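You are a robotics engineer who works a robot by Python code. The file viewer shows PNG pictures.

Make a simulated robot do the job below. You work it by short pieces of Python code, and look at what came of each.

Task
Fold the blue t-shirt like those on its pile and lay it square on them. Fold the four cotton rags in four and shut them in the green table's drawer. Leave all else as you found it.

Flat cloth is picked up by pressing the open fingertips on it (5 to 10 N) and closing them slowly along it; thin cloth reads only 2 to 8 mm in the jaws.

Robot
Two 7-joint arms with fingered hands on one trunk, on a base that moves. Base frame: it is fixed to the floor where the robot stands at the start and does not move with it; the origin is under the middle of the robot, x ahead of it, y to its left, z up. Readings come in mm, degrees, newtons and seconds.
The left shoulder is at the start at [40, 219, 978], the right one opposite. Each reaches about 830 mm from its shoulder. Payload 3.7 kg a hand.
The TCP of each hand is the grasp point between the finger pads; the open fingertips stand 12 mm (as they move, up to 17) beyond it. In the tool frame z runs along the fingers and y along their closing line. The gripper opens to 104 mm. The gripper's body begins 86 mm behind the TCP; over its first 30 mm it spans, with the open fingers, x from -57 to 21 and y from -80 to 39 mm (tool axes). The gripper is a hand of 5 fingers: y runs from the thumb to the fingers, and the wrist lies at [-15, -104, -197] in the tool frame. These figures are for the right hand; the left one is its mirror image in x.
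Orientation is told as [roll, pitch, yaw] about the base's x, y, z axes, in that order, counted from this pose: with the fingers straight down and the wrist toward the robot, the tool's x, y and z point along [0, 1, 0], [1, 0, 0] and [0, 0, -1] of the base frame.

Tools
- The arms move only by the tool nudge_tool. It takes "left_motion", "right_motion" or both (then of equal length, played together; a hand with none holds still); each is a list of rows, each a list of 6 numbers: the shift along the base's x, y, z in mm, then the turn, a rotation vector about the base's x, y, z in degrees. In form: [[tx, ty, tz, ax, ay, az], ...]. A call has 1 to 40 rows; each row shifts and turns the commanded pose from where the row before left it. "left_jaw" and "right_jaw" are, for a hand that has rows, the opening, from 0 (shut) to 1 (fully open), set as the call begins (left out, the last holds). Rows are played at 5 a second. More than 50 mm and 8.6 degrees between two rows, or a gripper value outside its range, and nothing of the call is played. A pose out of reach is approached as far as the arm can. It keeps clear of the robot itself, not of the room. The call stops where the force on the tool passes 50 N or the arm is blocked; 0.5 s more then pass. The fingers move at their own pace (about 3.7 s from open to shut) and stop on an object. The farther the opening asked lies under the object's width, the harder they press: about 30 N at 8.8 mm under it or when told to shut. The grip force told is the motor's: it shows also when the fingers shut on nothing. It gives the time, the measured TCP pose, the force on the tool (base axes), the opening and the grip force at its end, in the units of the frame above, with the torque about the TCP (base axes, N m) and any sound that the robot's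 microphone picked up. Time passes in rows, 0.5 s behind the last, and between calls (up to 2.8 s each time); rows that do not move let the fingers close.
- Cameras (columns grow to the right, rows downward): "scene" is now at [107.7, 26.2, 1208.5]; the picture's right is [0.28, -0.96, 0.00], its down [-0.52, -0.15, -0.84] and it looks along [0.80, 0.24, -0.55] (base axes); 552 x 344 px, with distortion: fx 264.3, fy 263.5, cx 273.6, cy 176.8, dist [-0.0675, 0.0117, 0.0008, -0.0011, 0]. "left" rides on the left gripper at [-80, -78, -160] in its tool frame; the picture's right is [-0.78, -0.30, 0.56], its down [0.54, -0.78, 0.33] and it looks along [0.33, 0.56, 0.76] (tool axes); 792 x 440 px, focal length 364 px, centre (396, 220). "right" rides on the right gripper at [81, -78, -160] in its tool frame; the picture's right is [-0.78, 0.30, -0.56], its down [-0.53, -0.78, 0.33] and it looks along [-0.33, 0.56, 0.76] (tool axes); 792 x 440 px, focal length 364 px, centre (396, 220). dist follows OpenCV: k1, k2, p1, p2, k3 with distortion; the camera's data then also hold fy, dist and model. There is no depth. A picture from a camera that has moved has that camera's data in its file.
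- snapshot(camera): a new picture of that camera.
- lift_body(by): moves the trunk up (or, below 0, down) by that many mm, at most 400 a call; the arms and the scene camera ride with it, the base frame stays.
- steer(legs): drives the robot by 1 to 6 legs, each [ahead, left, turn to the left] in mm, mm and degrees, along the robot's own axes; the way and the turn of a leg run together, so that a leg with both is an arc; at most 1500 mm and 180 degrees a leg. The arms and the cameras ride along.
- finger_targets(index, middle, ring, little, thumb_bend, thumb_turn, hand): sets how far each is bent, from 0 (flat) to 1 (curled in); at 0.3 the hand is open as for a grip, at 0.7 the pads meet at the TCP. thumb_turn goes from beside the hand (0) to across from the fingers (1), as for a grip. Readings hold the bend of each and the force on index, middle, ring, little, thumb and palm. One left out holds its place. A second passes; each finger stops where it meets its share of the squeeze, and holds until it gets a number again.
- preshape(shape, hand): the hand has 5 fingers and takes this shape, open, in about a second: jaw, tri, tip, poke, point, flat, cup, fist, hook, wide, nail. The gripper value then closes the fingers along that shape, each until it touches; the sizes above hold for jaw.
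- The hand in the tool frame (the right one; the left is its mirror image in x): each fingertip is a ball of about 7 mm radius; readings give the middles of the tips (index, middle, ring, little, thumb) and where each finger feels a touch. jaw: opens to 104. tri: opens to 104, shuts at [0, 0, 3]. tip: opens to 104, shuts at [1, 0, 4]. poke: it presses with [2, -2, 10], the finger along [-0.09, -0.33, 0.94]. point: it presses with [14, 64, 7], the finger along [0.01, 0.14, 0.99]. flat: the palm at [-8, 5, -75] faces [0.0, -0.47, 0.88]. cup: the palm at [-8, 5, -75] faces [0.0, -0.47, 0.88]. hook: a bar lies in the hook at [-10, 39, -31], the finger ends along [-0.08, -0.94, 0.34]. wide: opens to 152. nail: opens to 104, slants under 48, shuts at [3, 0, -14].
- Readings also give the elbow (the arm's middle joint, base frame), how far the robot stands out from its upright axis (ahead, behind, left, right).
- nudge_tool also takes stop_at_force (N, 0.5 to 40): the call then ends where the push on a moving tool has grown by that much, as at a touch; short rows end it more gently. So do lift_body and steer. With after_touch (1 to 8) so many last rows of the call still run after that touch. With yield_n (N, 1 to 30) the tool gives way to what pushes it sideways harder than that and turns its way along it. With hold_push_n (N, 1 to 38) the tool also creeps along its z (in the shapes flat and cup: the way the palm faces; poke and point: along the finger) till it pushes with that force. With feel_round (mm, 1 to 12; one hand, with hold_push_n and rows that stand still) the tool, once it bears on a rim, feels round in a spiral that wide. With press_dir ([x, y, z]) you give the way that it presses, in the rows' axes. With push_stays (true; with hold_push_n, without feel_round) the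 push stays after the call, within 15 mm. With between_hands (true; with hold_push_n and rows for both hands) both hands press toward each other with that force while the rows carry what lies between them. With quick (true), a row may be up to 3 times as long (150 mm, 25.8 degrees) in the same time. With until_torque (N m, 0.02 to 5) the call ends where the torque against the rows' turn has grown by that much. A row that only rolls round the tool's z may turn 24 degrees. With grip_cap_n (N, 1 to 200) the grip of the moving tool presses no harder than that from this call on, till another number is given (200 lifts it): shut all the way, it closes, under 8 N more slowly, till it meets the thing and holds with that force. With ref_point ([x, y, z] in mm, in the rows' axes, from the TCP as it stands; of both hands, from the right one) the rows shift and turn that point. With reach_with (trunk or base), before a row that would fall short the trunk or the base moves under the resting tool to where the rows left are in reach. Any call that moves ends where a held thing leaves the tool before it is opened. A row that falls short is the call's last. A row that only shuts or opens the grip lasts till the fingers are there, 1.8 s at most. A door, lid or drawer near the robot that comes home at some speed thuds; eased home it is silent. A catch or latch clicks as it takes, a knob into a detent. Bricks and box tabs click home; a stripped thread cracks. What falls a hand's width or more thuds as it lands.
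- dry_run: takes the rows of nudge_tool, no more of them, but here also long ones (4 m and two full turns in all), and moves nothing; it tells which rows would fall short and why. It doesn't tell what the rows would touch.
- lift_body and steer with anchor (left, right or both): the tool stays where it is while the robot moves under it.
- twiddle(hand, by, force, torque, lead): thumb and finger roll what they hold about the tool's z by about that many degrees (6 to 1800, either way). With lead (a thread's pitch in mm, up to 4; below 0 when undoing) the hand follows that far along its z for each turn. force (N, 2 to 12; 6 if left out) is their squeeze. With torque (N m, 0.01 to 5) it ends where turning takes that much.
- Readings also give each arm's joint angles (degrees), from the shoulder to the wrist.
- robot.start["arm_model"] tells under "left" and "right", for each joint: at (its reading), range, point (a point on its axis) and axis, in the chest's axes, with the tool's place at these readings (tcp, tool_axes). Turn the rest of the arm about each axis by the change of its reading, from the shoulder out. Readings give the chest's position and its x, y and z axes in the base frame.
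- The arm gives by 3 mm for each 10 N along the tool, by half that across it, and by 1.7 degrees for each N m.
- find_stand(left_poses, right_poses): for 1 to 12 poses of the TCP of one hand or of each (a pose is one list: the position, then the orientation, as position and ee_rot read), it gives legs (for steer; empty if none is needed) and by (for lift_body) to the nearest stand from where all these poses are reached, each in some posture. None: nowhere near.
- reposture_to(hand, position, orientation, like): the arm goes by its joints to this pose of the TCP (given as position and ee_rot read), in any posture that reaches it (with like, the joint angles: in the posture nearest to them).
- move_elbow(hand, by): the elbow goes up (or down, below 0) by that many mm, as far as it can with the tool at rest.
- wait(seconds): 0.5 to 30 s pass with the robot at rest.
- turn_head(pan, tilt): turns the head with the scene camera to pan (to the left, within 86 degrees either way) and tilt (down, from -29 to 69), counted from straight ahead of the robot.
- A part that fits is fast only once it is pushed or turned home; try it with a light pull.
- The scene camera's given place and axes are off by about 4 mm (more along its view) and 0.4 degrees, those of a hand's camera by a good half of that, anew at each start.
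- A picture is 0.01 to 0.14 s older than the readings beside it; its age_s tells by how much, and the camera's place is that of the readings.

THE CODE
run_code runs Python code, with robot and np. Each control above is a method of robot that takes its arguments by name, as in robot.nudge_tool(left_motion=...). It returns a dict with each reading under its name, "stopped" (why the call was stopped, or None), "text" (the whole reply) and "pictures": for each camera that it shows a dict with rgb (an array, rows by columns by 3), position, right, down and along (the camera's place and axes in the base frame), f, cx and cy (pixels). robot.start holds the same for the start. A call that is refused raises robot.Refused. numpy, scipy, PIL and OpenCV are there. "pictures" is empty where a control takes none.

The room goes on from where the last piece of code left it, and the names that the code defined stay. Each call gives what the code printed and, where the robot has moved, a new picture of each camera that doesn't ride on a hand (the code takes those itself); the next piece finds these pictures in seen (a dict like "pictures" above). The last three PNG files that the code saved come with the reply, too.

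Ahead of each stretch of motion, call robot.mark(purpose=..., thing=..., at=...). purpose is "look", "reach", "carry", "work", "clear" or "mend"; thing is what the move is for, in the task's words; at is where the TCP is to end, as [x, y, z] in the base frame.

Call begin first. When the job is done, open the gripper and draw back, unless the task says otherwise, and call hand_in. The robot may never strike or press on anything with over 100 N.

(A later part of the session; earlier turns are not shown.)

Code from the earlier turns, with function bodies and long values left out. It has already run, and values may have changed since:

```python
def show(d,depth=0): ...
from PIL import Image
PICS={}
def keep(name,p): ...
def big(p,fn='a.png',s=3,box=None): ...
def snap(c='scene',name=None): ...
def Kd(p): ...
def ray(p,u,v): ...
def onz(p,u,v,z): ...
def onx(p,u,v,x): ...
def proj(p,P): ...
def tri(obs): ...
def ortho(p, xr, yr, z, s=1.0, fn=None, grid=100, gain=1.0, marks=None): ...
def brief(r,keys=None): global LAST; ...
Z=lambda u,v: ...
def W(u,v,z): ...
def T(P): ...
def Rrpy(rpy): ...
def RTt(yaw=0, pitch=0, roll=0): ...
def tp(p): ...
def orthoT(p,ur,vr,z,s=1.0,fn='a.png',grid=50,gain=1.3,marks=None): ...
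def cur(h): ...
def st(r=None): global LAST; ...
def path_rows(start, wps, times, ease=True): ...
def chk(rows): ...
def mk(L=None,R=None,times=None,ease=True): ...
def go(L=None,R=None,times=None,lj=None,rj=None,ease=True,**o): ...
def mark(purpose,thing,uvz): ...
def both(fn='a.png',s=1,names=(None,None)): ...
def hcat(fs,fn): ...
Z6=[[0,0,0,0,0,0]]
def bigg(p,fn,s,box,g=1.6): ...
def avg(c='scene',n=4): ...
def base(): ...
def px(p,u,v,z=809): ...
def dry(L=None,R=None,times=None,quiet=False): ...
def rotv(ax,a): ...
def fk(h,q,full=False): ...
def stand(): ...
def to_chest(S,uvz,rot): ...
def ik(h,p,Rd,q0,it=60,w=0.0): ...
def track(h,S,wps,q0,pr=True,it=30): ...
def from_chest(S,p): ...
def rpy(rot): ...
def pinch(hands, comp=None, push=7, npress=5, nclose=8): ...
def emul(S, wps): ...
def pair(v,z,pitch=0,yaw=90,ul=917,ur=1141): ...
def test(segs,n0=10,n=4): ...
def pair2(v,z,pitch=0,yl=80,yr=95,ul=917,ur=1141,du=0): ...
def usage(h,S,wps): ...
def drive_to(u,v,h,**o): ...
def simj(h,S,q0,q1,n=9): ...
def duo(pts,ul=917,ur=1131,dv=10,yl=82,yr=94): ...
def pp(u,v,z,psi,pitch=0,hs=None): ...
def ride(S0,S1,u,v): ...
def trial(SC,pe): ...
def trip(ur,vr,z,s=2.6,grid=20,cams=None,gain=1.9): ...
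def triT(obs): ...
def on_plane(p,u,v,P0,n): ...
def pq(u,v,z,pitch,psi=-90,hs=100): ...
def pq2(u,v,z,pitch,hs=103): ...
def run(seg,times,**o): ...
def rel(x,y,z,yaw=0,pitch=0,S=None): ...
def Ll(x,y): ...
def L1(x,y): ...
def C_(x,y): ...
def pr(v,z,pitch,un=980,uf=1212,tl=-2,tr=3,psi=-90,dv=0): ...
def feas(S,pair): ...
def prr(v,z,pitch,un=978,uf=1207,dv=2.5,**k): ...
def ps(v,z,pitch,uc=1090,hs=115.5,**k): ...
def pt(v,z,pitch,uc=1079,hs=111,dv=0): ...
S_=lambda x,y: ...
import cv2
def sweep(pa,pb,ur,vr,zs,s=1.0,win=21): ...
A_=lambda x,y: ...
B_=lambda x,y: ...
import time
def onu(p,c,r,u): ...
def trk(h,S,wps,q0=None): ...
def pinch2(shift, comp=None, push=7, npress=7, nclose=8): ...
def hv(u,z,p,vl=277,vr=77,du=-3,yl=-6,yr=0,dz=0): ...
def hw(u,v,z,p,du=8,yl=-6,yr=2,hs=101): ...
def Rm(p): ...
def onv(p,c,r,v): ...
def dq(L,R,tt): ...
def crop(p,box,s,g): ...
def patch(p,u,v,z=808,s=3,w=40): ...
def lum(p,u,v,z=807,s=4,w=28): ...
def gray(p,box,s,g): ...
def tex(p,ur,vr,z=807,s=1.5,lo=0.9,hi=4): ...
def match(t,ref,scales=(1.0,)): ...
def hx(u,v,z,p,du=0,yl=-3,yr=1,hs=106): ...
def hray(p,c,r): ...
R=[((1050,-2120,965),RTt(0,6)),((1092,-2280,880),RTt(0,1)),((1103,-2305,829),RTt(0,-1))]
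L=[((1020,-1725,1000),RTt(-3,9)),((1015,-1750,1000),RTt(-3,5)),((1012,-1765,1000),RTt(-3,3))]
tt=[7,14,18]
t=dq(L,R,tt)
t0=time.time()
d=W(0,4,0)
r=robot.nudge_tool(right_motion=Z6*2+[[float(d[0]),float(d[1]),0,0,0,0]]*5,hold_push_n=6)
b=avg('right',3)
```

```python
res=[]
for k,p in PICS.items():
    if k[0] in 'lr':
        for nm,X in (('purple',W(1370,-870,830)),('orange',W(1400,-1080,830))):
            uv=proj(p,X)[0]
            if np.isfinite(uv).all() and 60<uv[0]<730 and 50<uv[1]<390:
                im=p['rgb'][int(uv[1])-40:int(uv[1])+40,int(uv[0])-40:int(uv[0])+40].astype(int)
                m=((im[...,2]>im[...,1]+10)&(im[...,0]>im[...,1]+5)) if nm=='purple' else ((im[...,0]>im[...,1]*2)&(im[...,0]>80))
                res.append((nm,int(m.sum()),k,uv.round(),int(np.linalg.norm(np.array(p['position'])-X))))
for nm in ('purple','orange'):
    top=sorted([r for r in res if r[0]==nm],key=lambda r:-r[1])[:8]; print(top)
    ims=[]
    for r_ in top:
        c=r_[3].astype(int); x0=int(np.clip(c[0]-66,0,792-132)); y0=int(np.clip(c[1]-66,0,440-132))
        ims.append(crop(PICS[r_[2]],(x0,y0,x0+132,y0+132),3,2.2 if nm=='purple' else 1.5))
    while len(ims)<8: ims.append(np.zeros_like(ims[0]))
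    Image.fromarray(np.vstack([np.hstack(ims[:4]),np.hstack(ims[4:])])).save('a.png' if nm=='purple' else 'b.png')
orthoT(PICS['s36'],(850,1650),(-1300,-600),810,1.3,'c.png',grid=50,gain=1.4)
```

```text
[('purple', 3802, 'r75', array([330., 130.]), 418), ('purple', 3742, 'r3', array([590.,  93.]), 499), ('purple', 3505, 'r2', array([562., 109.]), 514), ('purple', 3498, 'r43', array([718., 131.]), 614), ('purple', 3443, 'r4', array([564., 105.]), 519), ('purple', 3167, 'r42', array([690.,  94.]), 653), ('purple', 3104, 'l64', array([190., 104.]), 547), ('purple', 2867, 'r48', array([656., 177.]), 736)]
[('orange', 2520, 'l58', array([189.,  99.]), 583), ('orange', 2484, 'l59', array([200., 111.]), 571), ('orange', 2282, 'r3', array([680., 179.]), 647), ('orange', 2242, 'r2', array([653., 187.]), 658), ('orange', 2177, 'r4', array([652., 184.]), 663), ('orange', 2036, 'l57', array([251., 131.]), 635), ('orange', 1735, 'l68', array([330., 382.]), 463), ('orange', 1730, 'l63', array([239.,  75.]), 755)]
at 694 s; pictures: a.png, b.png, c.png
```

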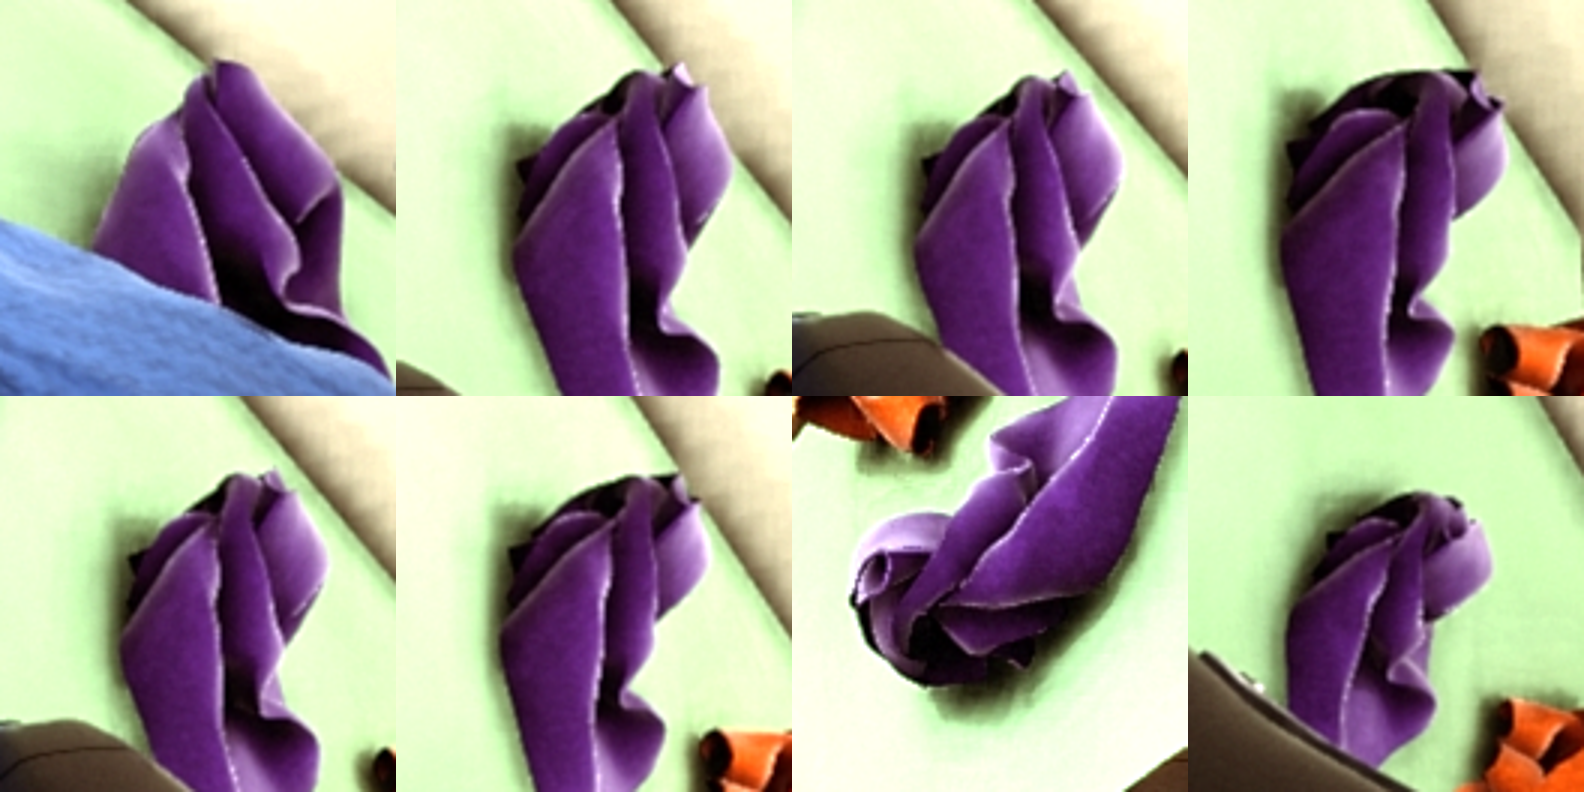

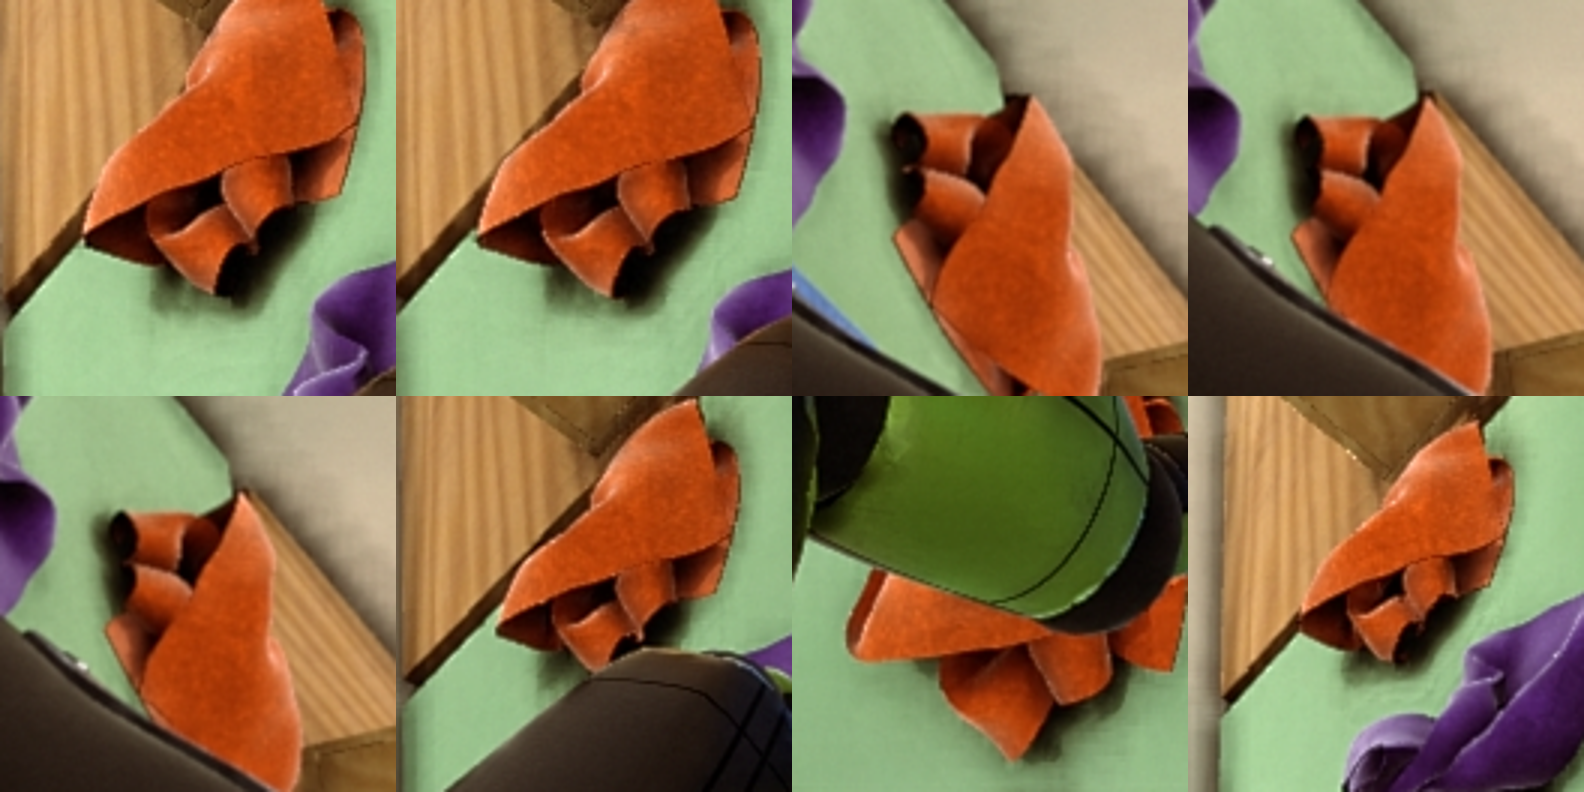

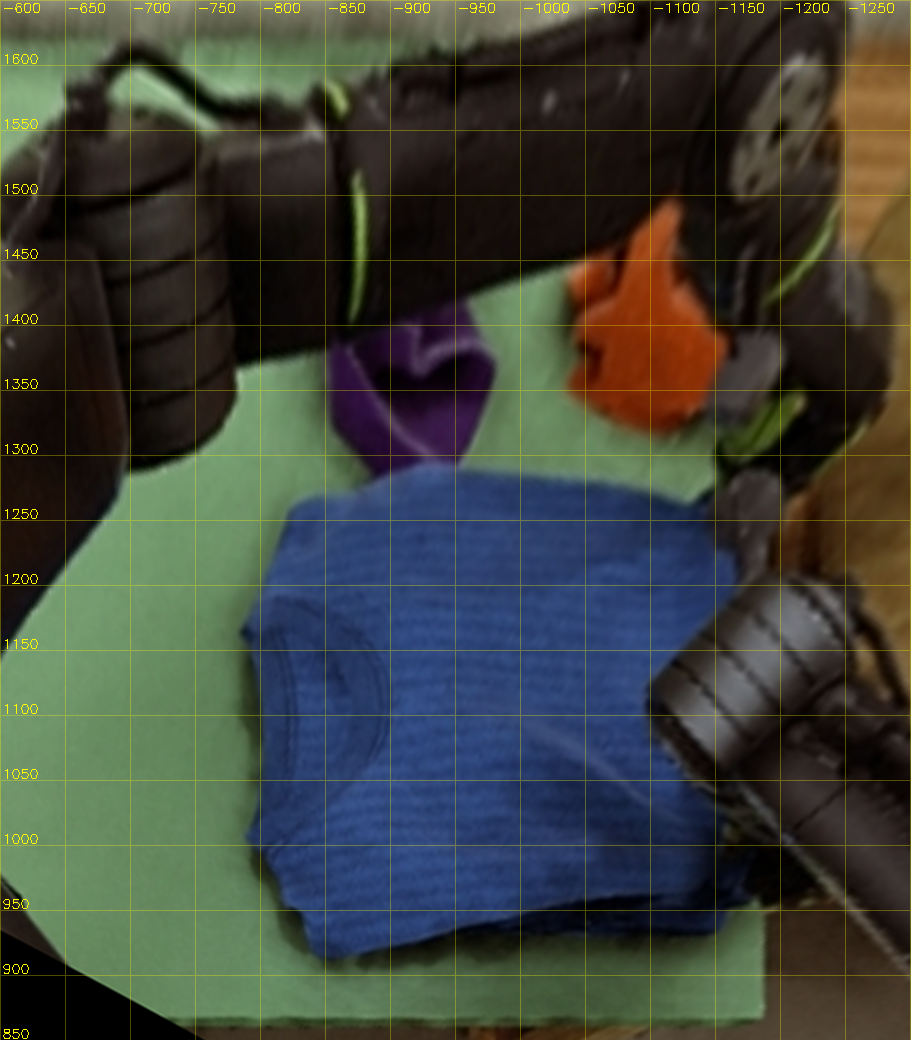

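```python
R=[((1100,-2280,870),RTt(0,0)),((1060,-2190,990),RTt(3,2)),((1035,-2110,1065),RTt(6,3))]
L=[((1012,-1755,1010),RTt(-3,3)),((1014,-1700,1042),RTt(-4,3)),((1018,-1640,1065),RTt(-4,3))]
tt=[3,9,14]
t=dq(L,R,tt); print(t); assert 'every row is in reach' in t
mark('clear','blue cloth',(1035,-2110,1065))
go(L,R,tt,rj=0.35,lj=0.35)
def legs_to(pts):
    p,h0=base(); p=np.array(p,float); legs=[]
    for u,v,h in pts:
        d=np.array([u,v])-p; th=np.radians(h-h0); a=np.radians(h0)+th/2; k=1/np.sinc(th/2/np.pi); c,s=np.cos(a),np.sin(a)
        legs.append([float(k*(c*d[0]+s*d[1])),float(k*(-s*d[0]+c*d[1])),float(h-h0)]); p=np.array([u,v],float); h0=h
    return legs
mark('reach','purple and orange cotton rags',(1050,-1030,1065))
lg=legs_to([(505,-1230,0),(520,-1000,0),(660,-790,0)]); print(np.round(lg))
r=robot.steer(legs=lg); st(r)
p=avg('scene',5); PICS['s66']=p
bigg(p,'a.png',3,(0,0,552,344),1.3)
both('b.png',1,('l112','r112'))
orthoT(p,(1150,1650),(-1250,-700),825,2.6,'c.png',grid=50,gain=1.6)
```

```text
every row is in reach
t=699.6 stopped=None base(u,v,h)=[  644. -1870.],1.6 chestz=1198.2
  left: [ 1017.3 -1640.1  1064.9] rot [-0.1  3.1 -3.7] F [0.5, 0.2, -0.4] w 36.4 g 0.0 ff [0.1, 0.0, 0.1, 0.1, 0.0, 0.0] elbow [  814. -1362.  1177.]
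  right: [ 1033.5 -2106.6  1061.7] rot [-0.2  3.6  6.1] F [0.5, 0.3, 0.3] w 35.2 g 0.0 ff [0.1, 0.0, 0.1, 0.1, 0.0, 0.1] elbow [  810. -2383.  1194.]
  >> left joints allow a turn about the tool's z of: [230.0, -130.0]
  >> right joints allow a turn about the tool's z of: [130.0, -220.0]
[[-130.  642.   -2.]
 [  15.  230.    0.]
 [ 140.  210.    0.]]
t=706.9 stopped=None base(u,v,h)=[ 653. -783.],0.7 chestz=1198.2
  left: [1026.7 -561.5 1064.5] rot [ 0.   3.  -4.8] F [0.3, -0.2, -0.6] w 36.4 g 0.2 ff [0.1, 0.1, 0.1, 0.0, 0.0, 0.0] elbow [ 827. -280. 1177.]
  right: [ 1035.6 -1029.   1061.2] rot [-0.2  3.7  5.2] F [0.4, 0.3, 0.2] w 35.2 g 0.1 ff [0.1, 0.1, 0.0, 0.0, 0.0, 0.0] elbow [  807. -1302.  1194.]
at 707 s; pictures: scene, a.png, b.png, c.png
```

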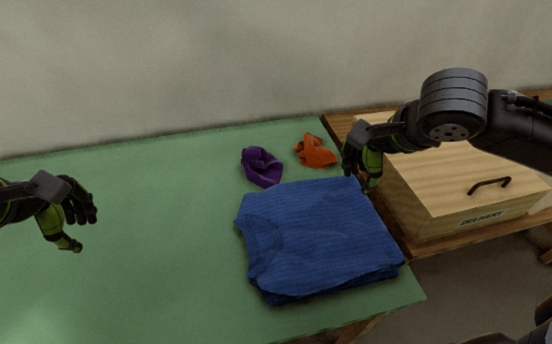

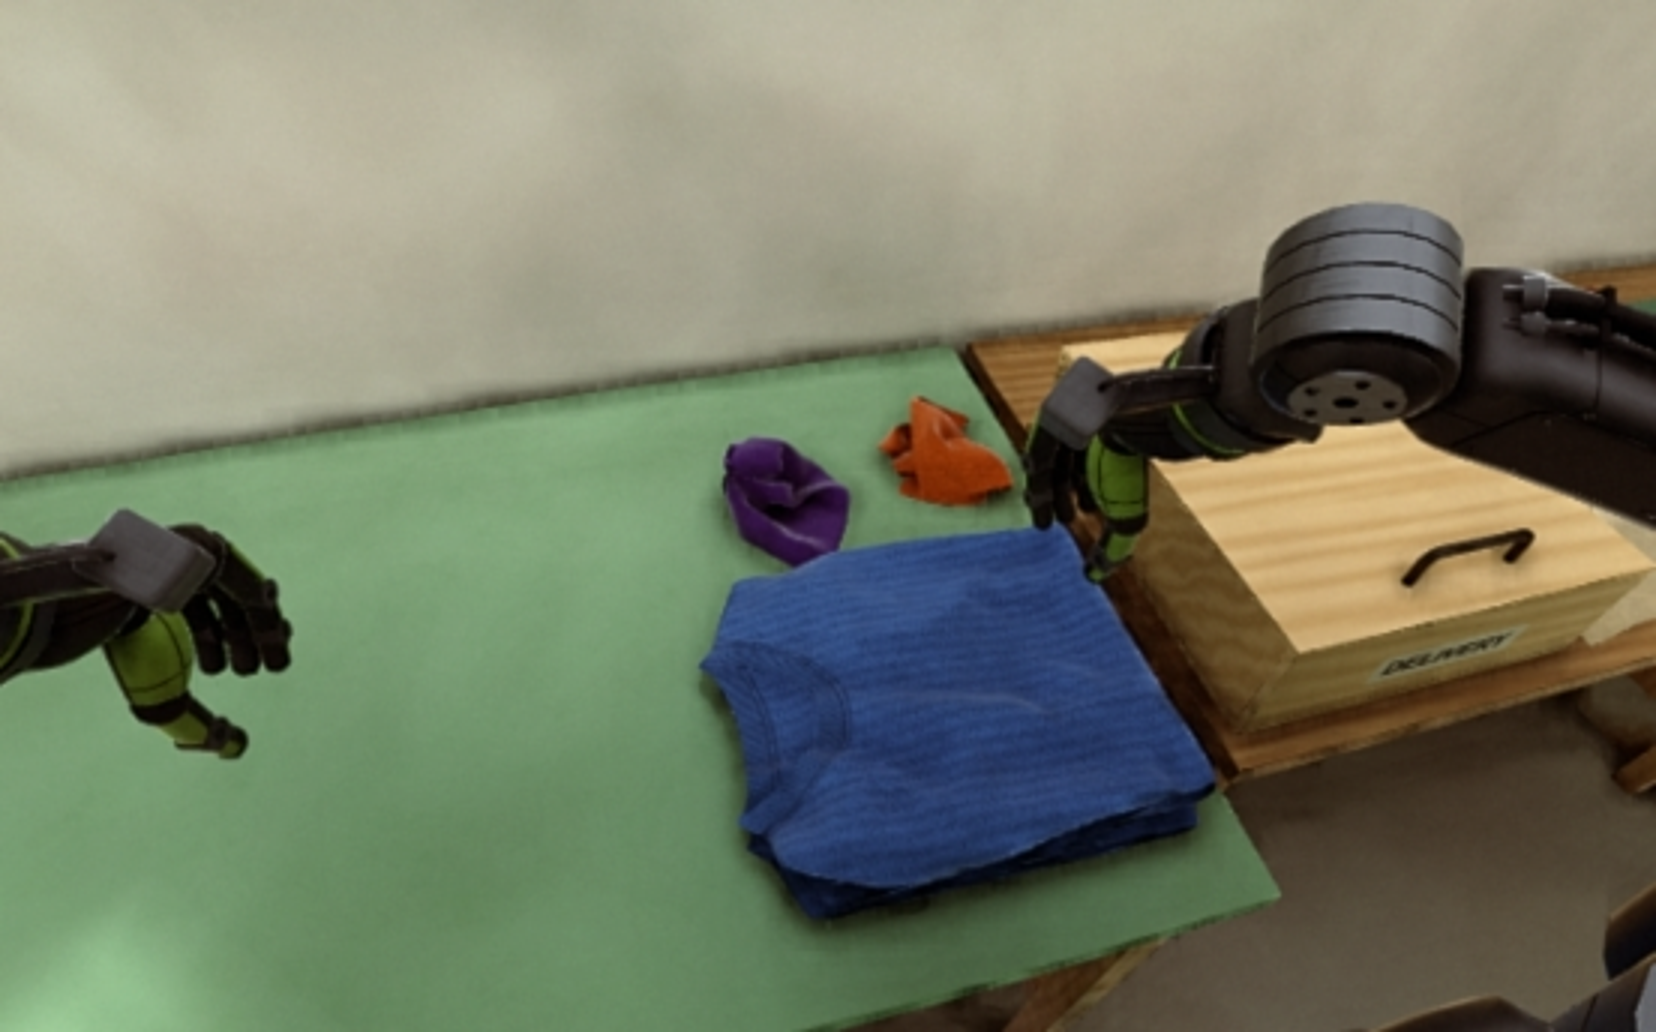

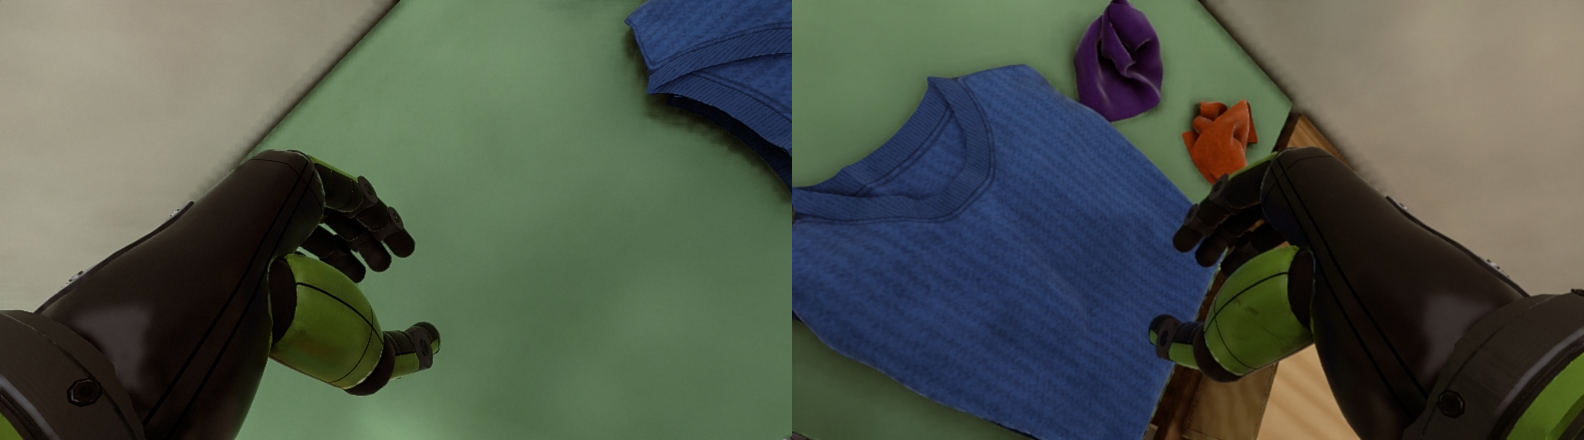

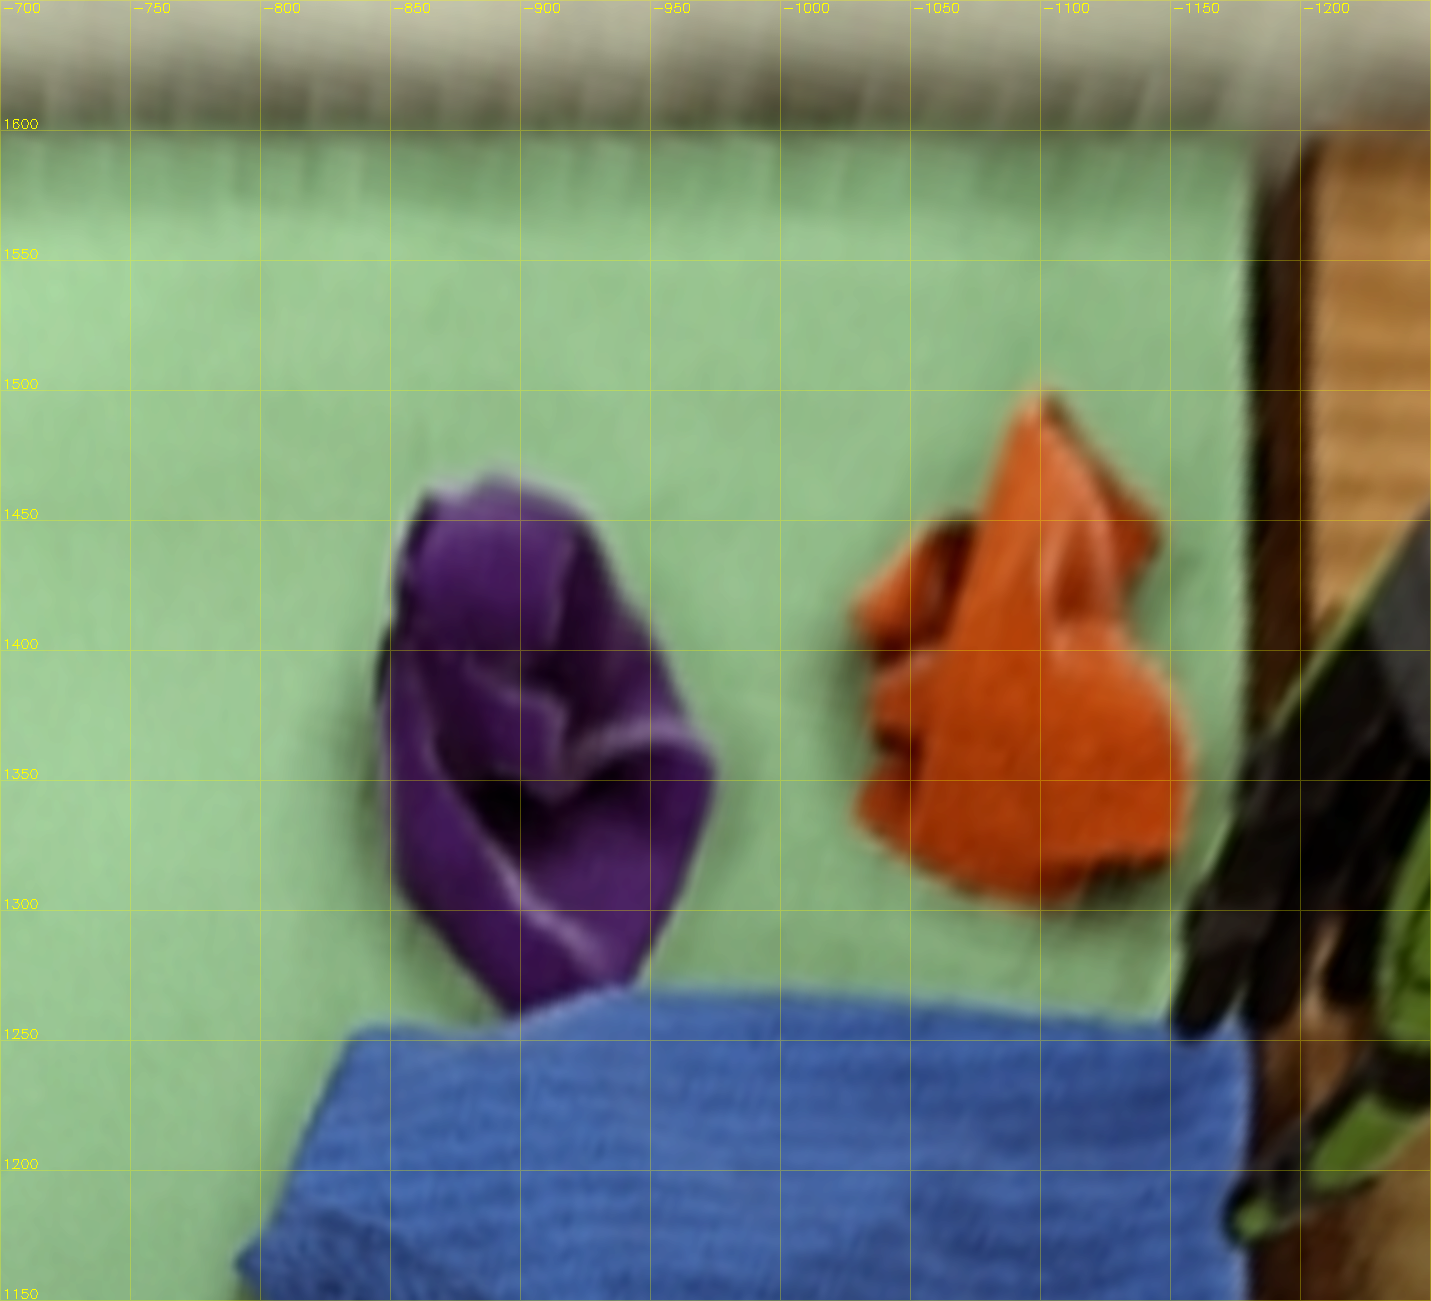

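```python
PICS['r112']=avg('right',5)
def around(k,X,half,s,g):
    p=PICS[k]; c=proj(p,W(*X))[0].astype(int); H,Wd=p['rgb'].shape[:2]
    x0=int(np.clip(c[0]-half,0,Wd-2*half)); y0=int(np.clip(c[1]-half,0,H-2*half))
    im=crop(p,(x0,y0,x0+2*half,y0+2*half),s,g).copy(); cv2.putText(im,f'{k} {x0},{y0} x{s}',(4,16),0,0.55,(255,255,0),2); return im
ks=['l64','l58','l59','l57','r112','r3']
ims=[around(k,(1335,-900,830),88,3,2.4) for k in ks]
Image.fromarray(np.vstack([np.hstack(ims[:3]),np.hstack(ims[3:])])).save('a.png')
ks=['l58','l68','l64','r112','r3','l67']
ims=[around(k,(1380,-1090,830),66,4,1.6) for k in ks]
Image.fromarray(np.vstack([np.hstack(ims[:3]),np.hstack(ims[3:])])).save('b.png')
for k in ['l64','l58','l59','l57','l68','l67','r112','r3']: print(k,T(PICS[k]['position']).round())
```

```text
l64 [1112. -440. 1049.]
l58 [1129. -609. 1042.]
l59 [1131. -628. 1054.]
l57 [1132. -568. 1094.]
l68 [1107. -959. 1168.]
l67 [ 1105. -1030.  1029.]
r112 [ 960. -955. 1225.]
r3 [ 956. -632.  978.]
at 707 s; pictures: a.png, b.png
```

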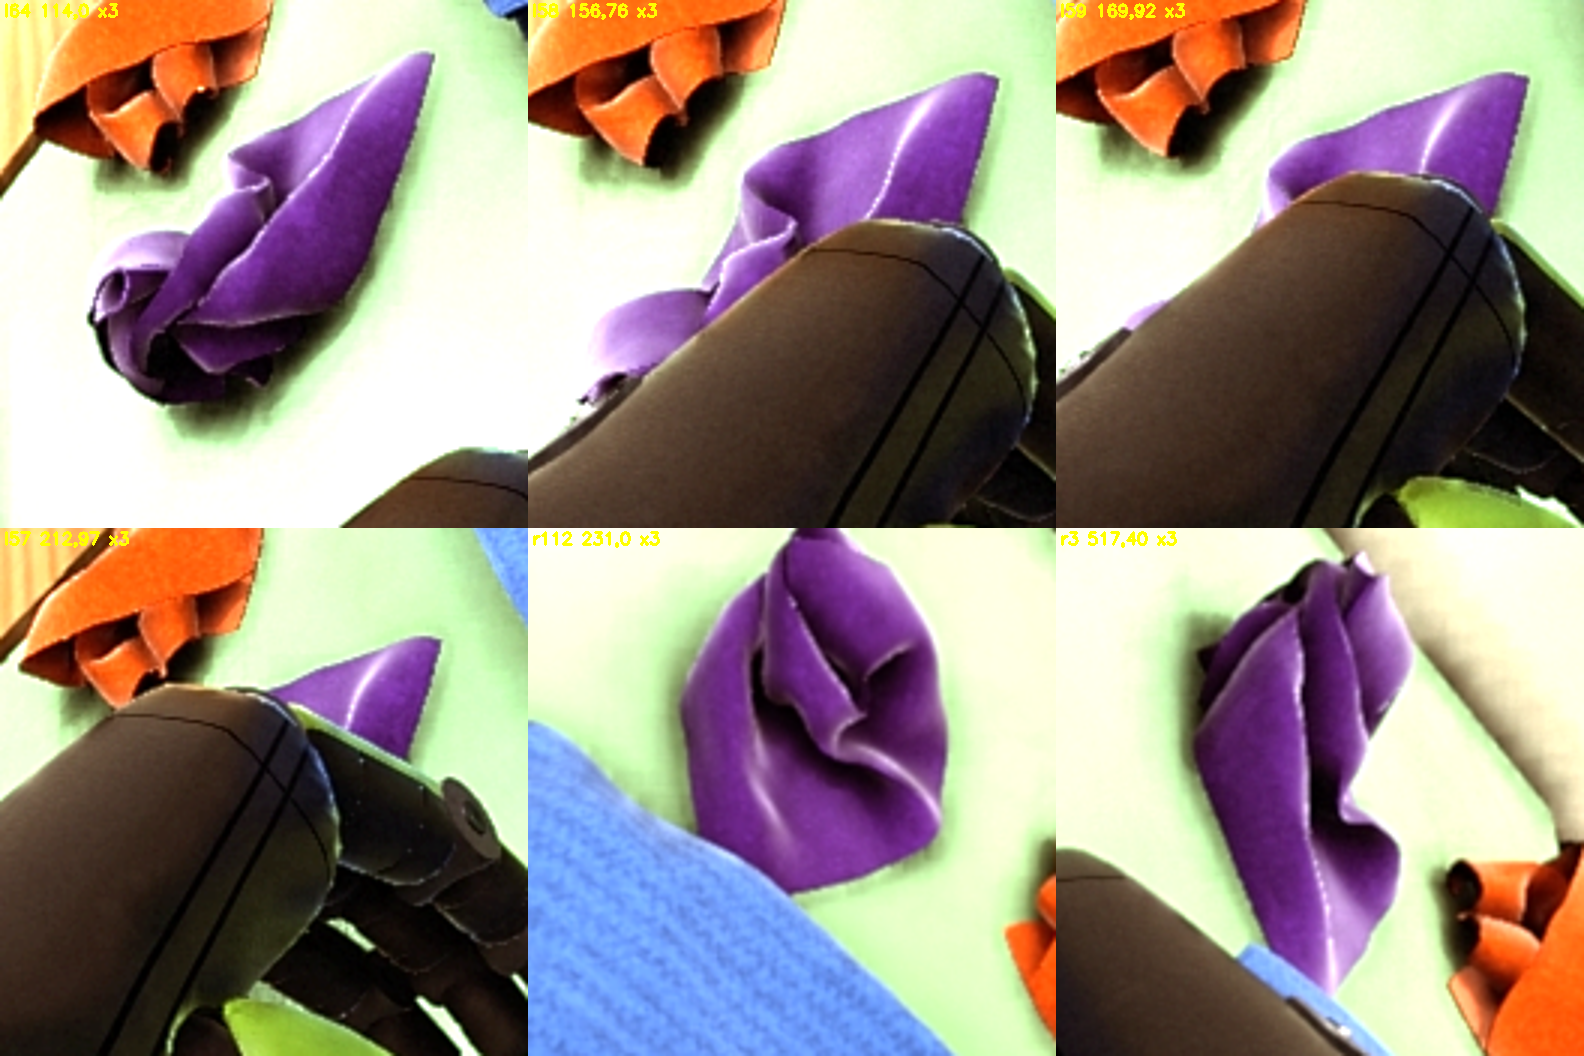

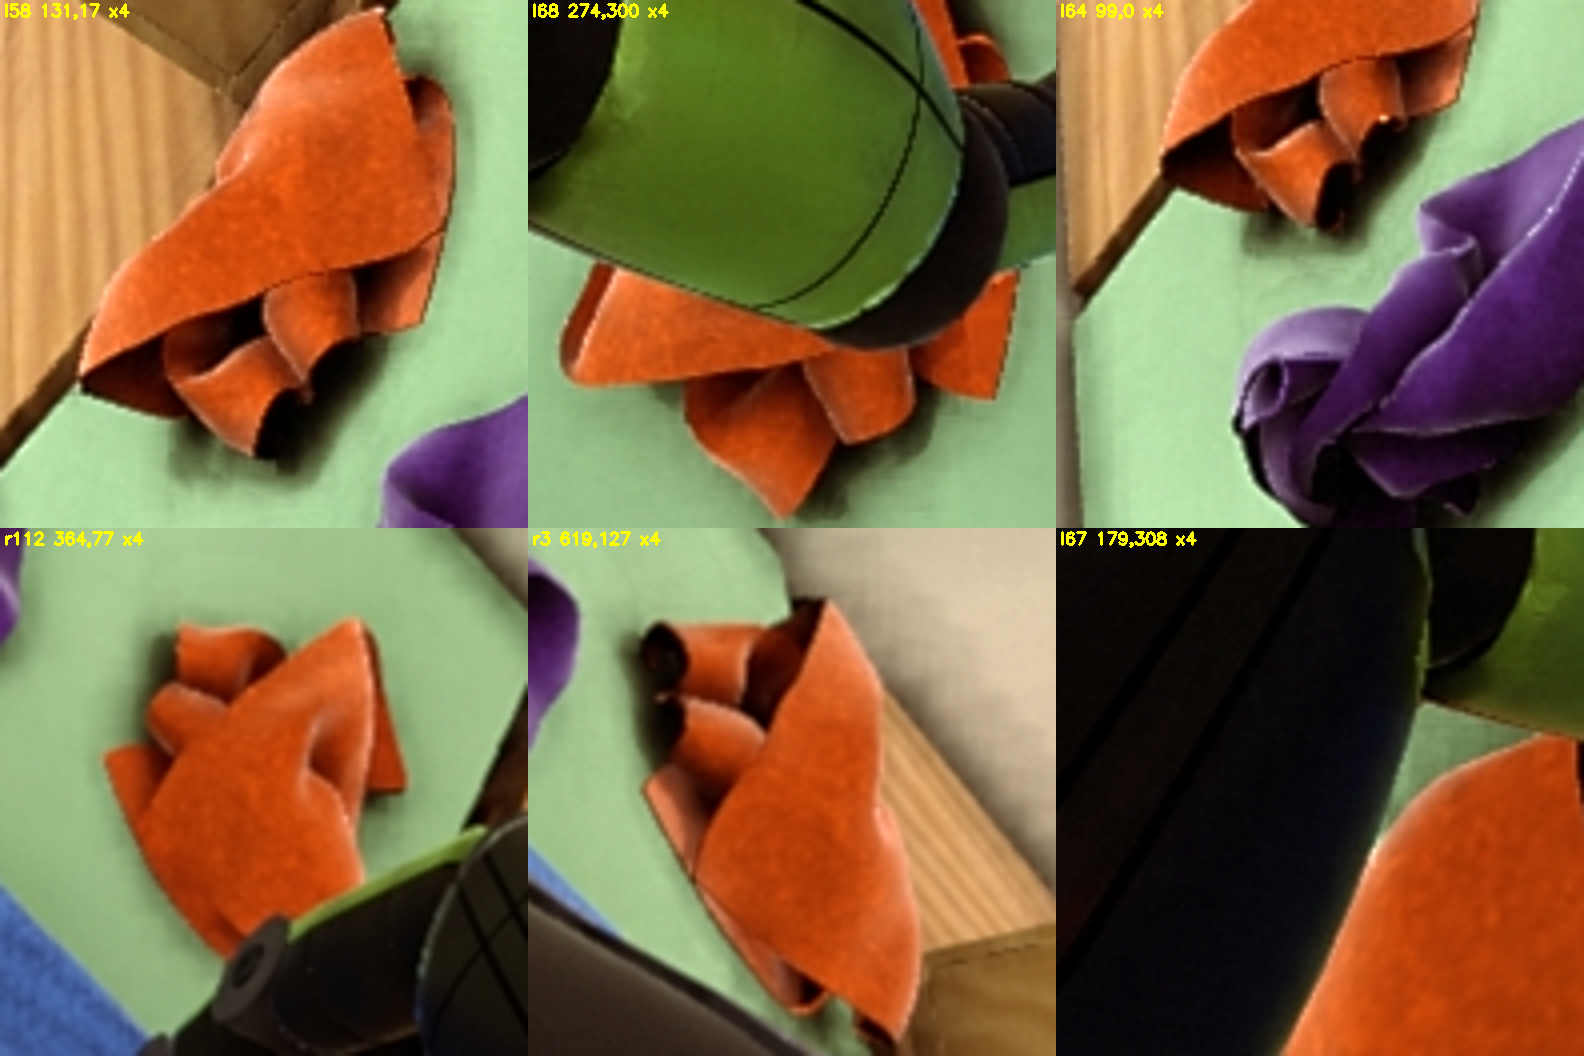

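```python
P=PICS
print('purple corner',triT([(P['l64'],114+433/3,54/3),(P['l58'],156+470/3,76+77/3),(P['l57'],212+440/3,97+112/3)]), px(P['l58'],156+470/3,76+77/3,808),px(P['l64'],114+433/3,54/3,808))
print('orange A',triT([(P['l58'],131+443/4,17+232/4),(P['r3'],619+(697-528)/4,127+(880-528)/4),(P['l64'],99+(1475-1056)/4,24/4)]))
print('orange B',triT([(P['l58'],131+422/4,17+322/4),(P['r112'],364+106/4,77+(750-528)/4),(P['r3'],619+(642-528)/4,127+(790-528)/4),(P['l68'],274+(995-528)/4,300+398/4)]))
print('orange C',px(P['r112'],364+405/4,77+(788-528)/4,808))
print('pile far edge',triT([(P['l64'],114+490/3,10/3),(P['r112'],1033-792,67)]))
trip((1180,1520),(-1200,-820),812,s=1.55,grid=20,cams=(P['l58'],P['r112'],P['l64']),gain=1.8)
```

```text
purple corner (array([1243., -923.,  810.]), [array([-0.2,  0.2]), array([ 0.1, -0.1]), array([ 0.2, -0.1])]) [1244.4 -925.9  808. ] [1244.  -927.3  808. ]
orange A (array([ 1314., -1044.,   817.]), [array([1. , 0.9]), array([1.3, 0.2]), array([-0.2,  0.1])])
orange B (array([ 1344., -1032.,   812.]), [array([-3.7,  2.4]), array([-2.3,  6.1]), array([3.5, 1.4]), array([-1.9,  6.1])])
orange C [ 1467.8 -1154.2   808. ]
pile far edge (array([1211., -843.,  857.]), [array([-18.7,   2.5]), array([-12.8,  12.1])])
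at 707 s; pictures: a.png
```

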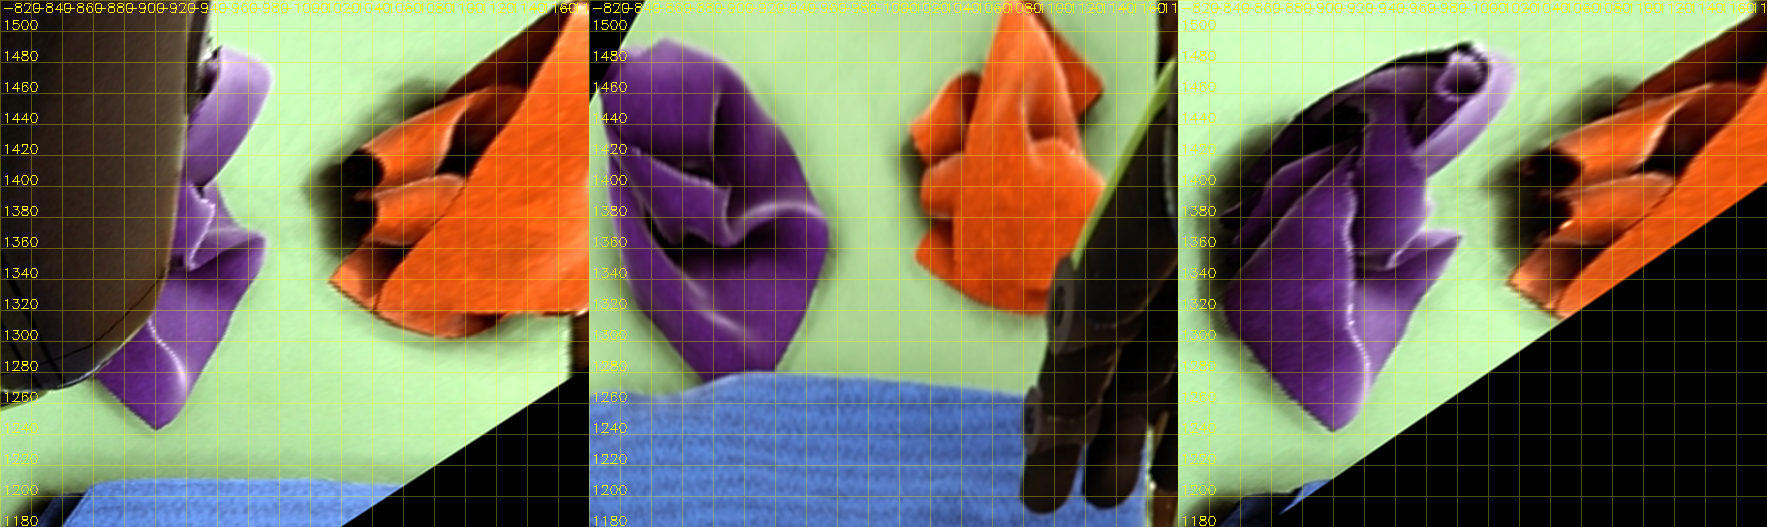

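```python
R=[((1170,-985,1020),RTt(40,2)),((1258,-930,935),RTt(76,0)),((1268,-919,865),RTt(85,-1)),((1268,-919,832),RTt(85,-1))]
tt=[6,12,16,19]
t=dq(None,R+[((1268,-919,815),RTt(85,-1))],tt+[21]); print(t); assert 'every row is in reach' in t
mark('reach','purple cotton rag',(1268,-919,817))
go(None,R,tt,rj=0.42)
b=snap('right','r113'); bigg(b,'b.png',2,(0,0,792,440),2.0)
orthoT(b,(1200,1400),(-1020,-820),810,4,'a.png',grid=20,gain=2.0)
```

```text
every row is in reach
t=711.1 stopped=None base(u,v,h)=[ 653. -783.],0.7 chestz=1198.8
  left: [1026.7 -561.  1064.6] rot [ 0.   3.  -4.8] F [0.0, 0.3, -0.3] w 36.4 g 0.1 ff [0.0, 0.0, 0.0, 0.0, 0.1, 0.0] elbow [ 827. -280. 1178.]
  right: [1267.9 -918.5  832.1] rot [-0.1 -1.  85. ] F [0.4, 0.5, 0.3] w 42.4 g 0.1 ff [0.0, 0.0, 0.0, 0.0, 0.0, 0.0] elbow [  985. -1066.  1089.]
  >> right joints allow a turn about the tool's z of: [170.0, 0.0]
at 711 s; pictures: scene, b.png, a.png
```

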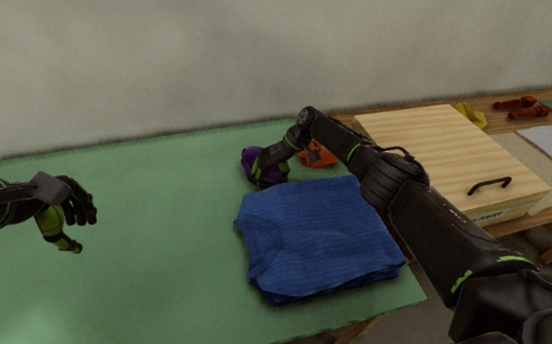

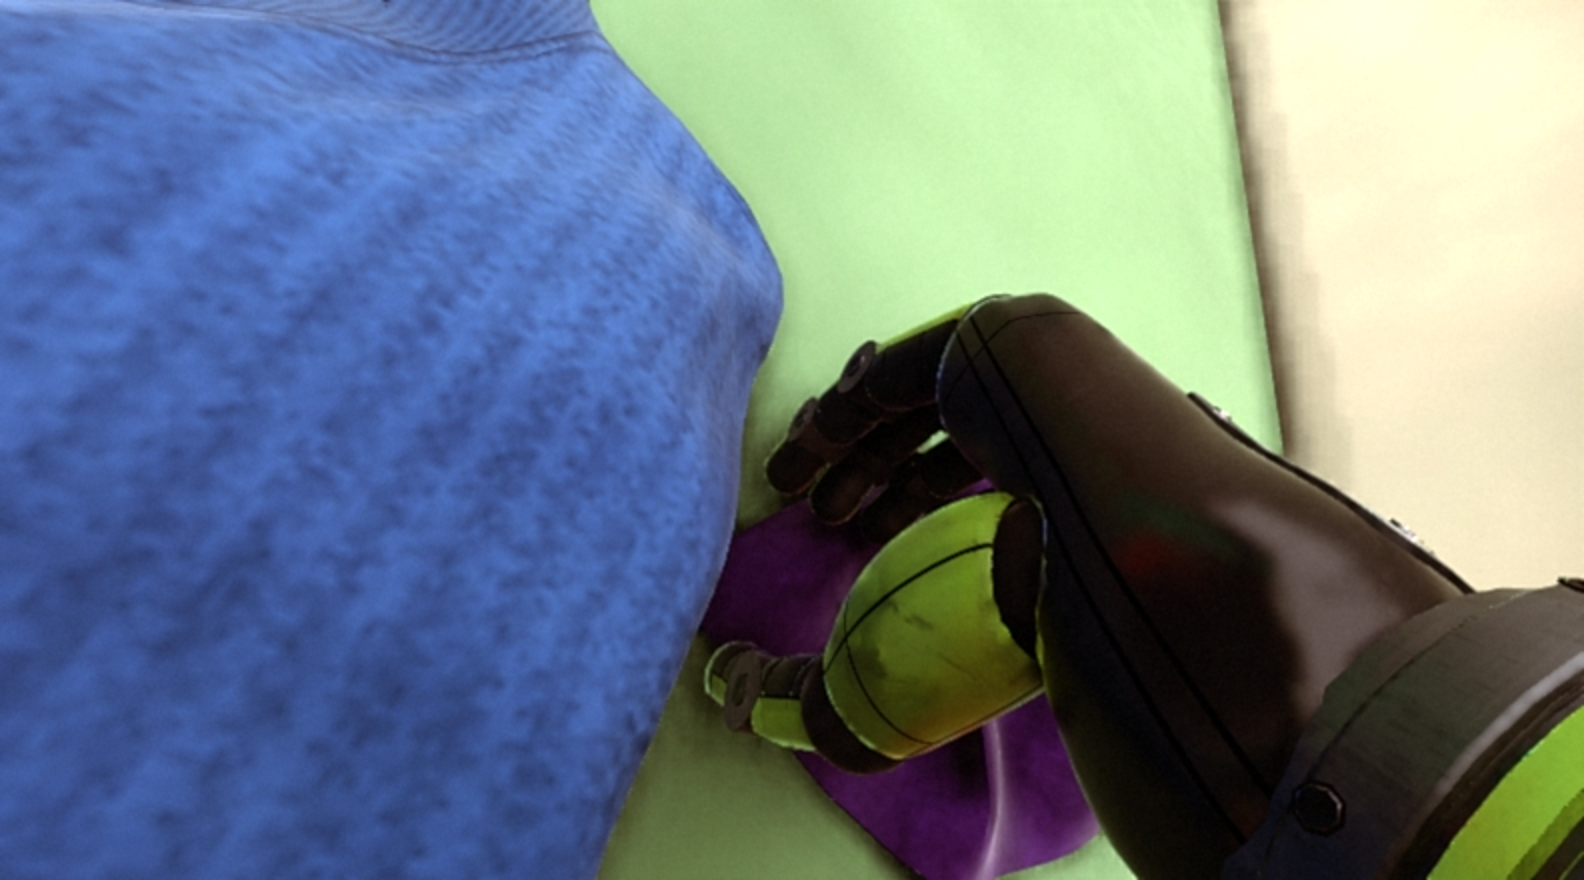

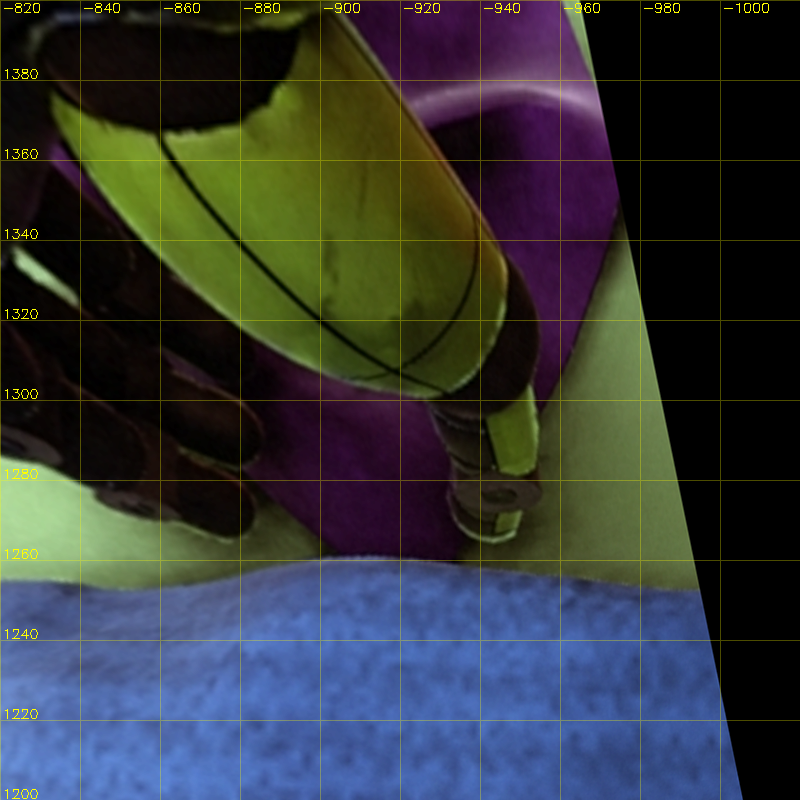

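```python
pinch2({'right':(1,1)},nclose=10,npress=8,push=6)
mark('carry','purple cotton rag',(1285,-912,920))
go(None,[((1285,-912,920),RTt(82,-3))],[7])
b=snap('right','r114'); bigg(b,'b.png',2,(0,0,792,440),2.0)
```

```text
t=713.4 stopped=None base(u,v,h)=[ 653. -783.],0.7 chestz=1198.8
  left: [1026.3 -561.  1064.9] rot [ 0.   3.  -4.8] F [0.2, 0.0, -0.2] w 36.4 g 0.0 ff [0.1, 0.0, 0.1, 0.0, 0.0, 0.1] elbow [ 827. -280. 1178.]
  right: [1269.7 -916.4  815.2] rot [-0.2 -1.2 84.9] F [-0.2, -0.3, 6.4] w 43.6 g 0.0 ff [0.1, 0.1, 0.1, 0.0, 2.5, 0.0] elbow [  991. -1041.  1090.]
  >> right joints allow a turn about the tool's z of: [170.0, 0.0]
t=717.8 stopped=None base(u,v,h)=[ 653. -783.],0.7 chestz=1198.8
  left: [1026.4 -561.  1064.8] rot [ 0.   3.  -4.8] F [0.3, -0.1, -0.1] w 36.4 g 0.0 ff [0.0, 0.1, 0.1, 0.0, 0.0, 0.0] elbow [ 827. -280. 1178.]
  right: [1270.  -916.5  816.7] rot [-0.2 -1.1 84.9] F [-0.5, -0.1, 5.9] w 0.0 g 29.6 ff [0.0, 0.0, 0.0, 0.1, 0.0, 0.0] elbow [  990. -1043.  1090.]
  >> right joints allow a turn about the tool's z of: [170.0, 0.0]
t=720.3 stopped=None base(u,v,h)=[ 653. -783.],0.7 chestz=1198.9
  left: [1026.8 -561.2 1064.7] rot [ 0.   3.  -4.8] F [0.4, 0.0, -0.9] w 36.4 g 0.0 ff [0.1, 0.0, 0.1, 0.0, 0.1, 0.0] elbow [ 827. -280. 1178.]
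  right: [1283.3 -912.7  917. ] rot [-0.  -3.  82.1] F [0.0, 0.4, 0.1] w 0.0 g 29.4 ff [0.0, 0.0, 0.1, 0.1, 0.0, 0.1] elbow [  991. -1083.  1119.]
  >> right joints allow a turn about the tool's z of: [170.0, -10.0]
at 720 s; pictures: scene, b.png
```

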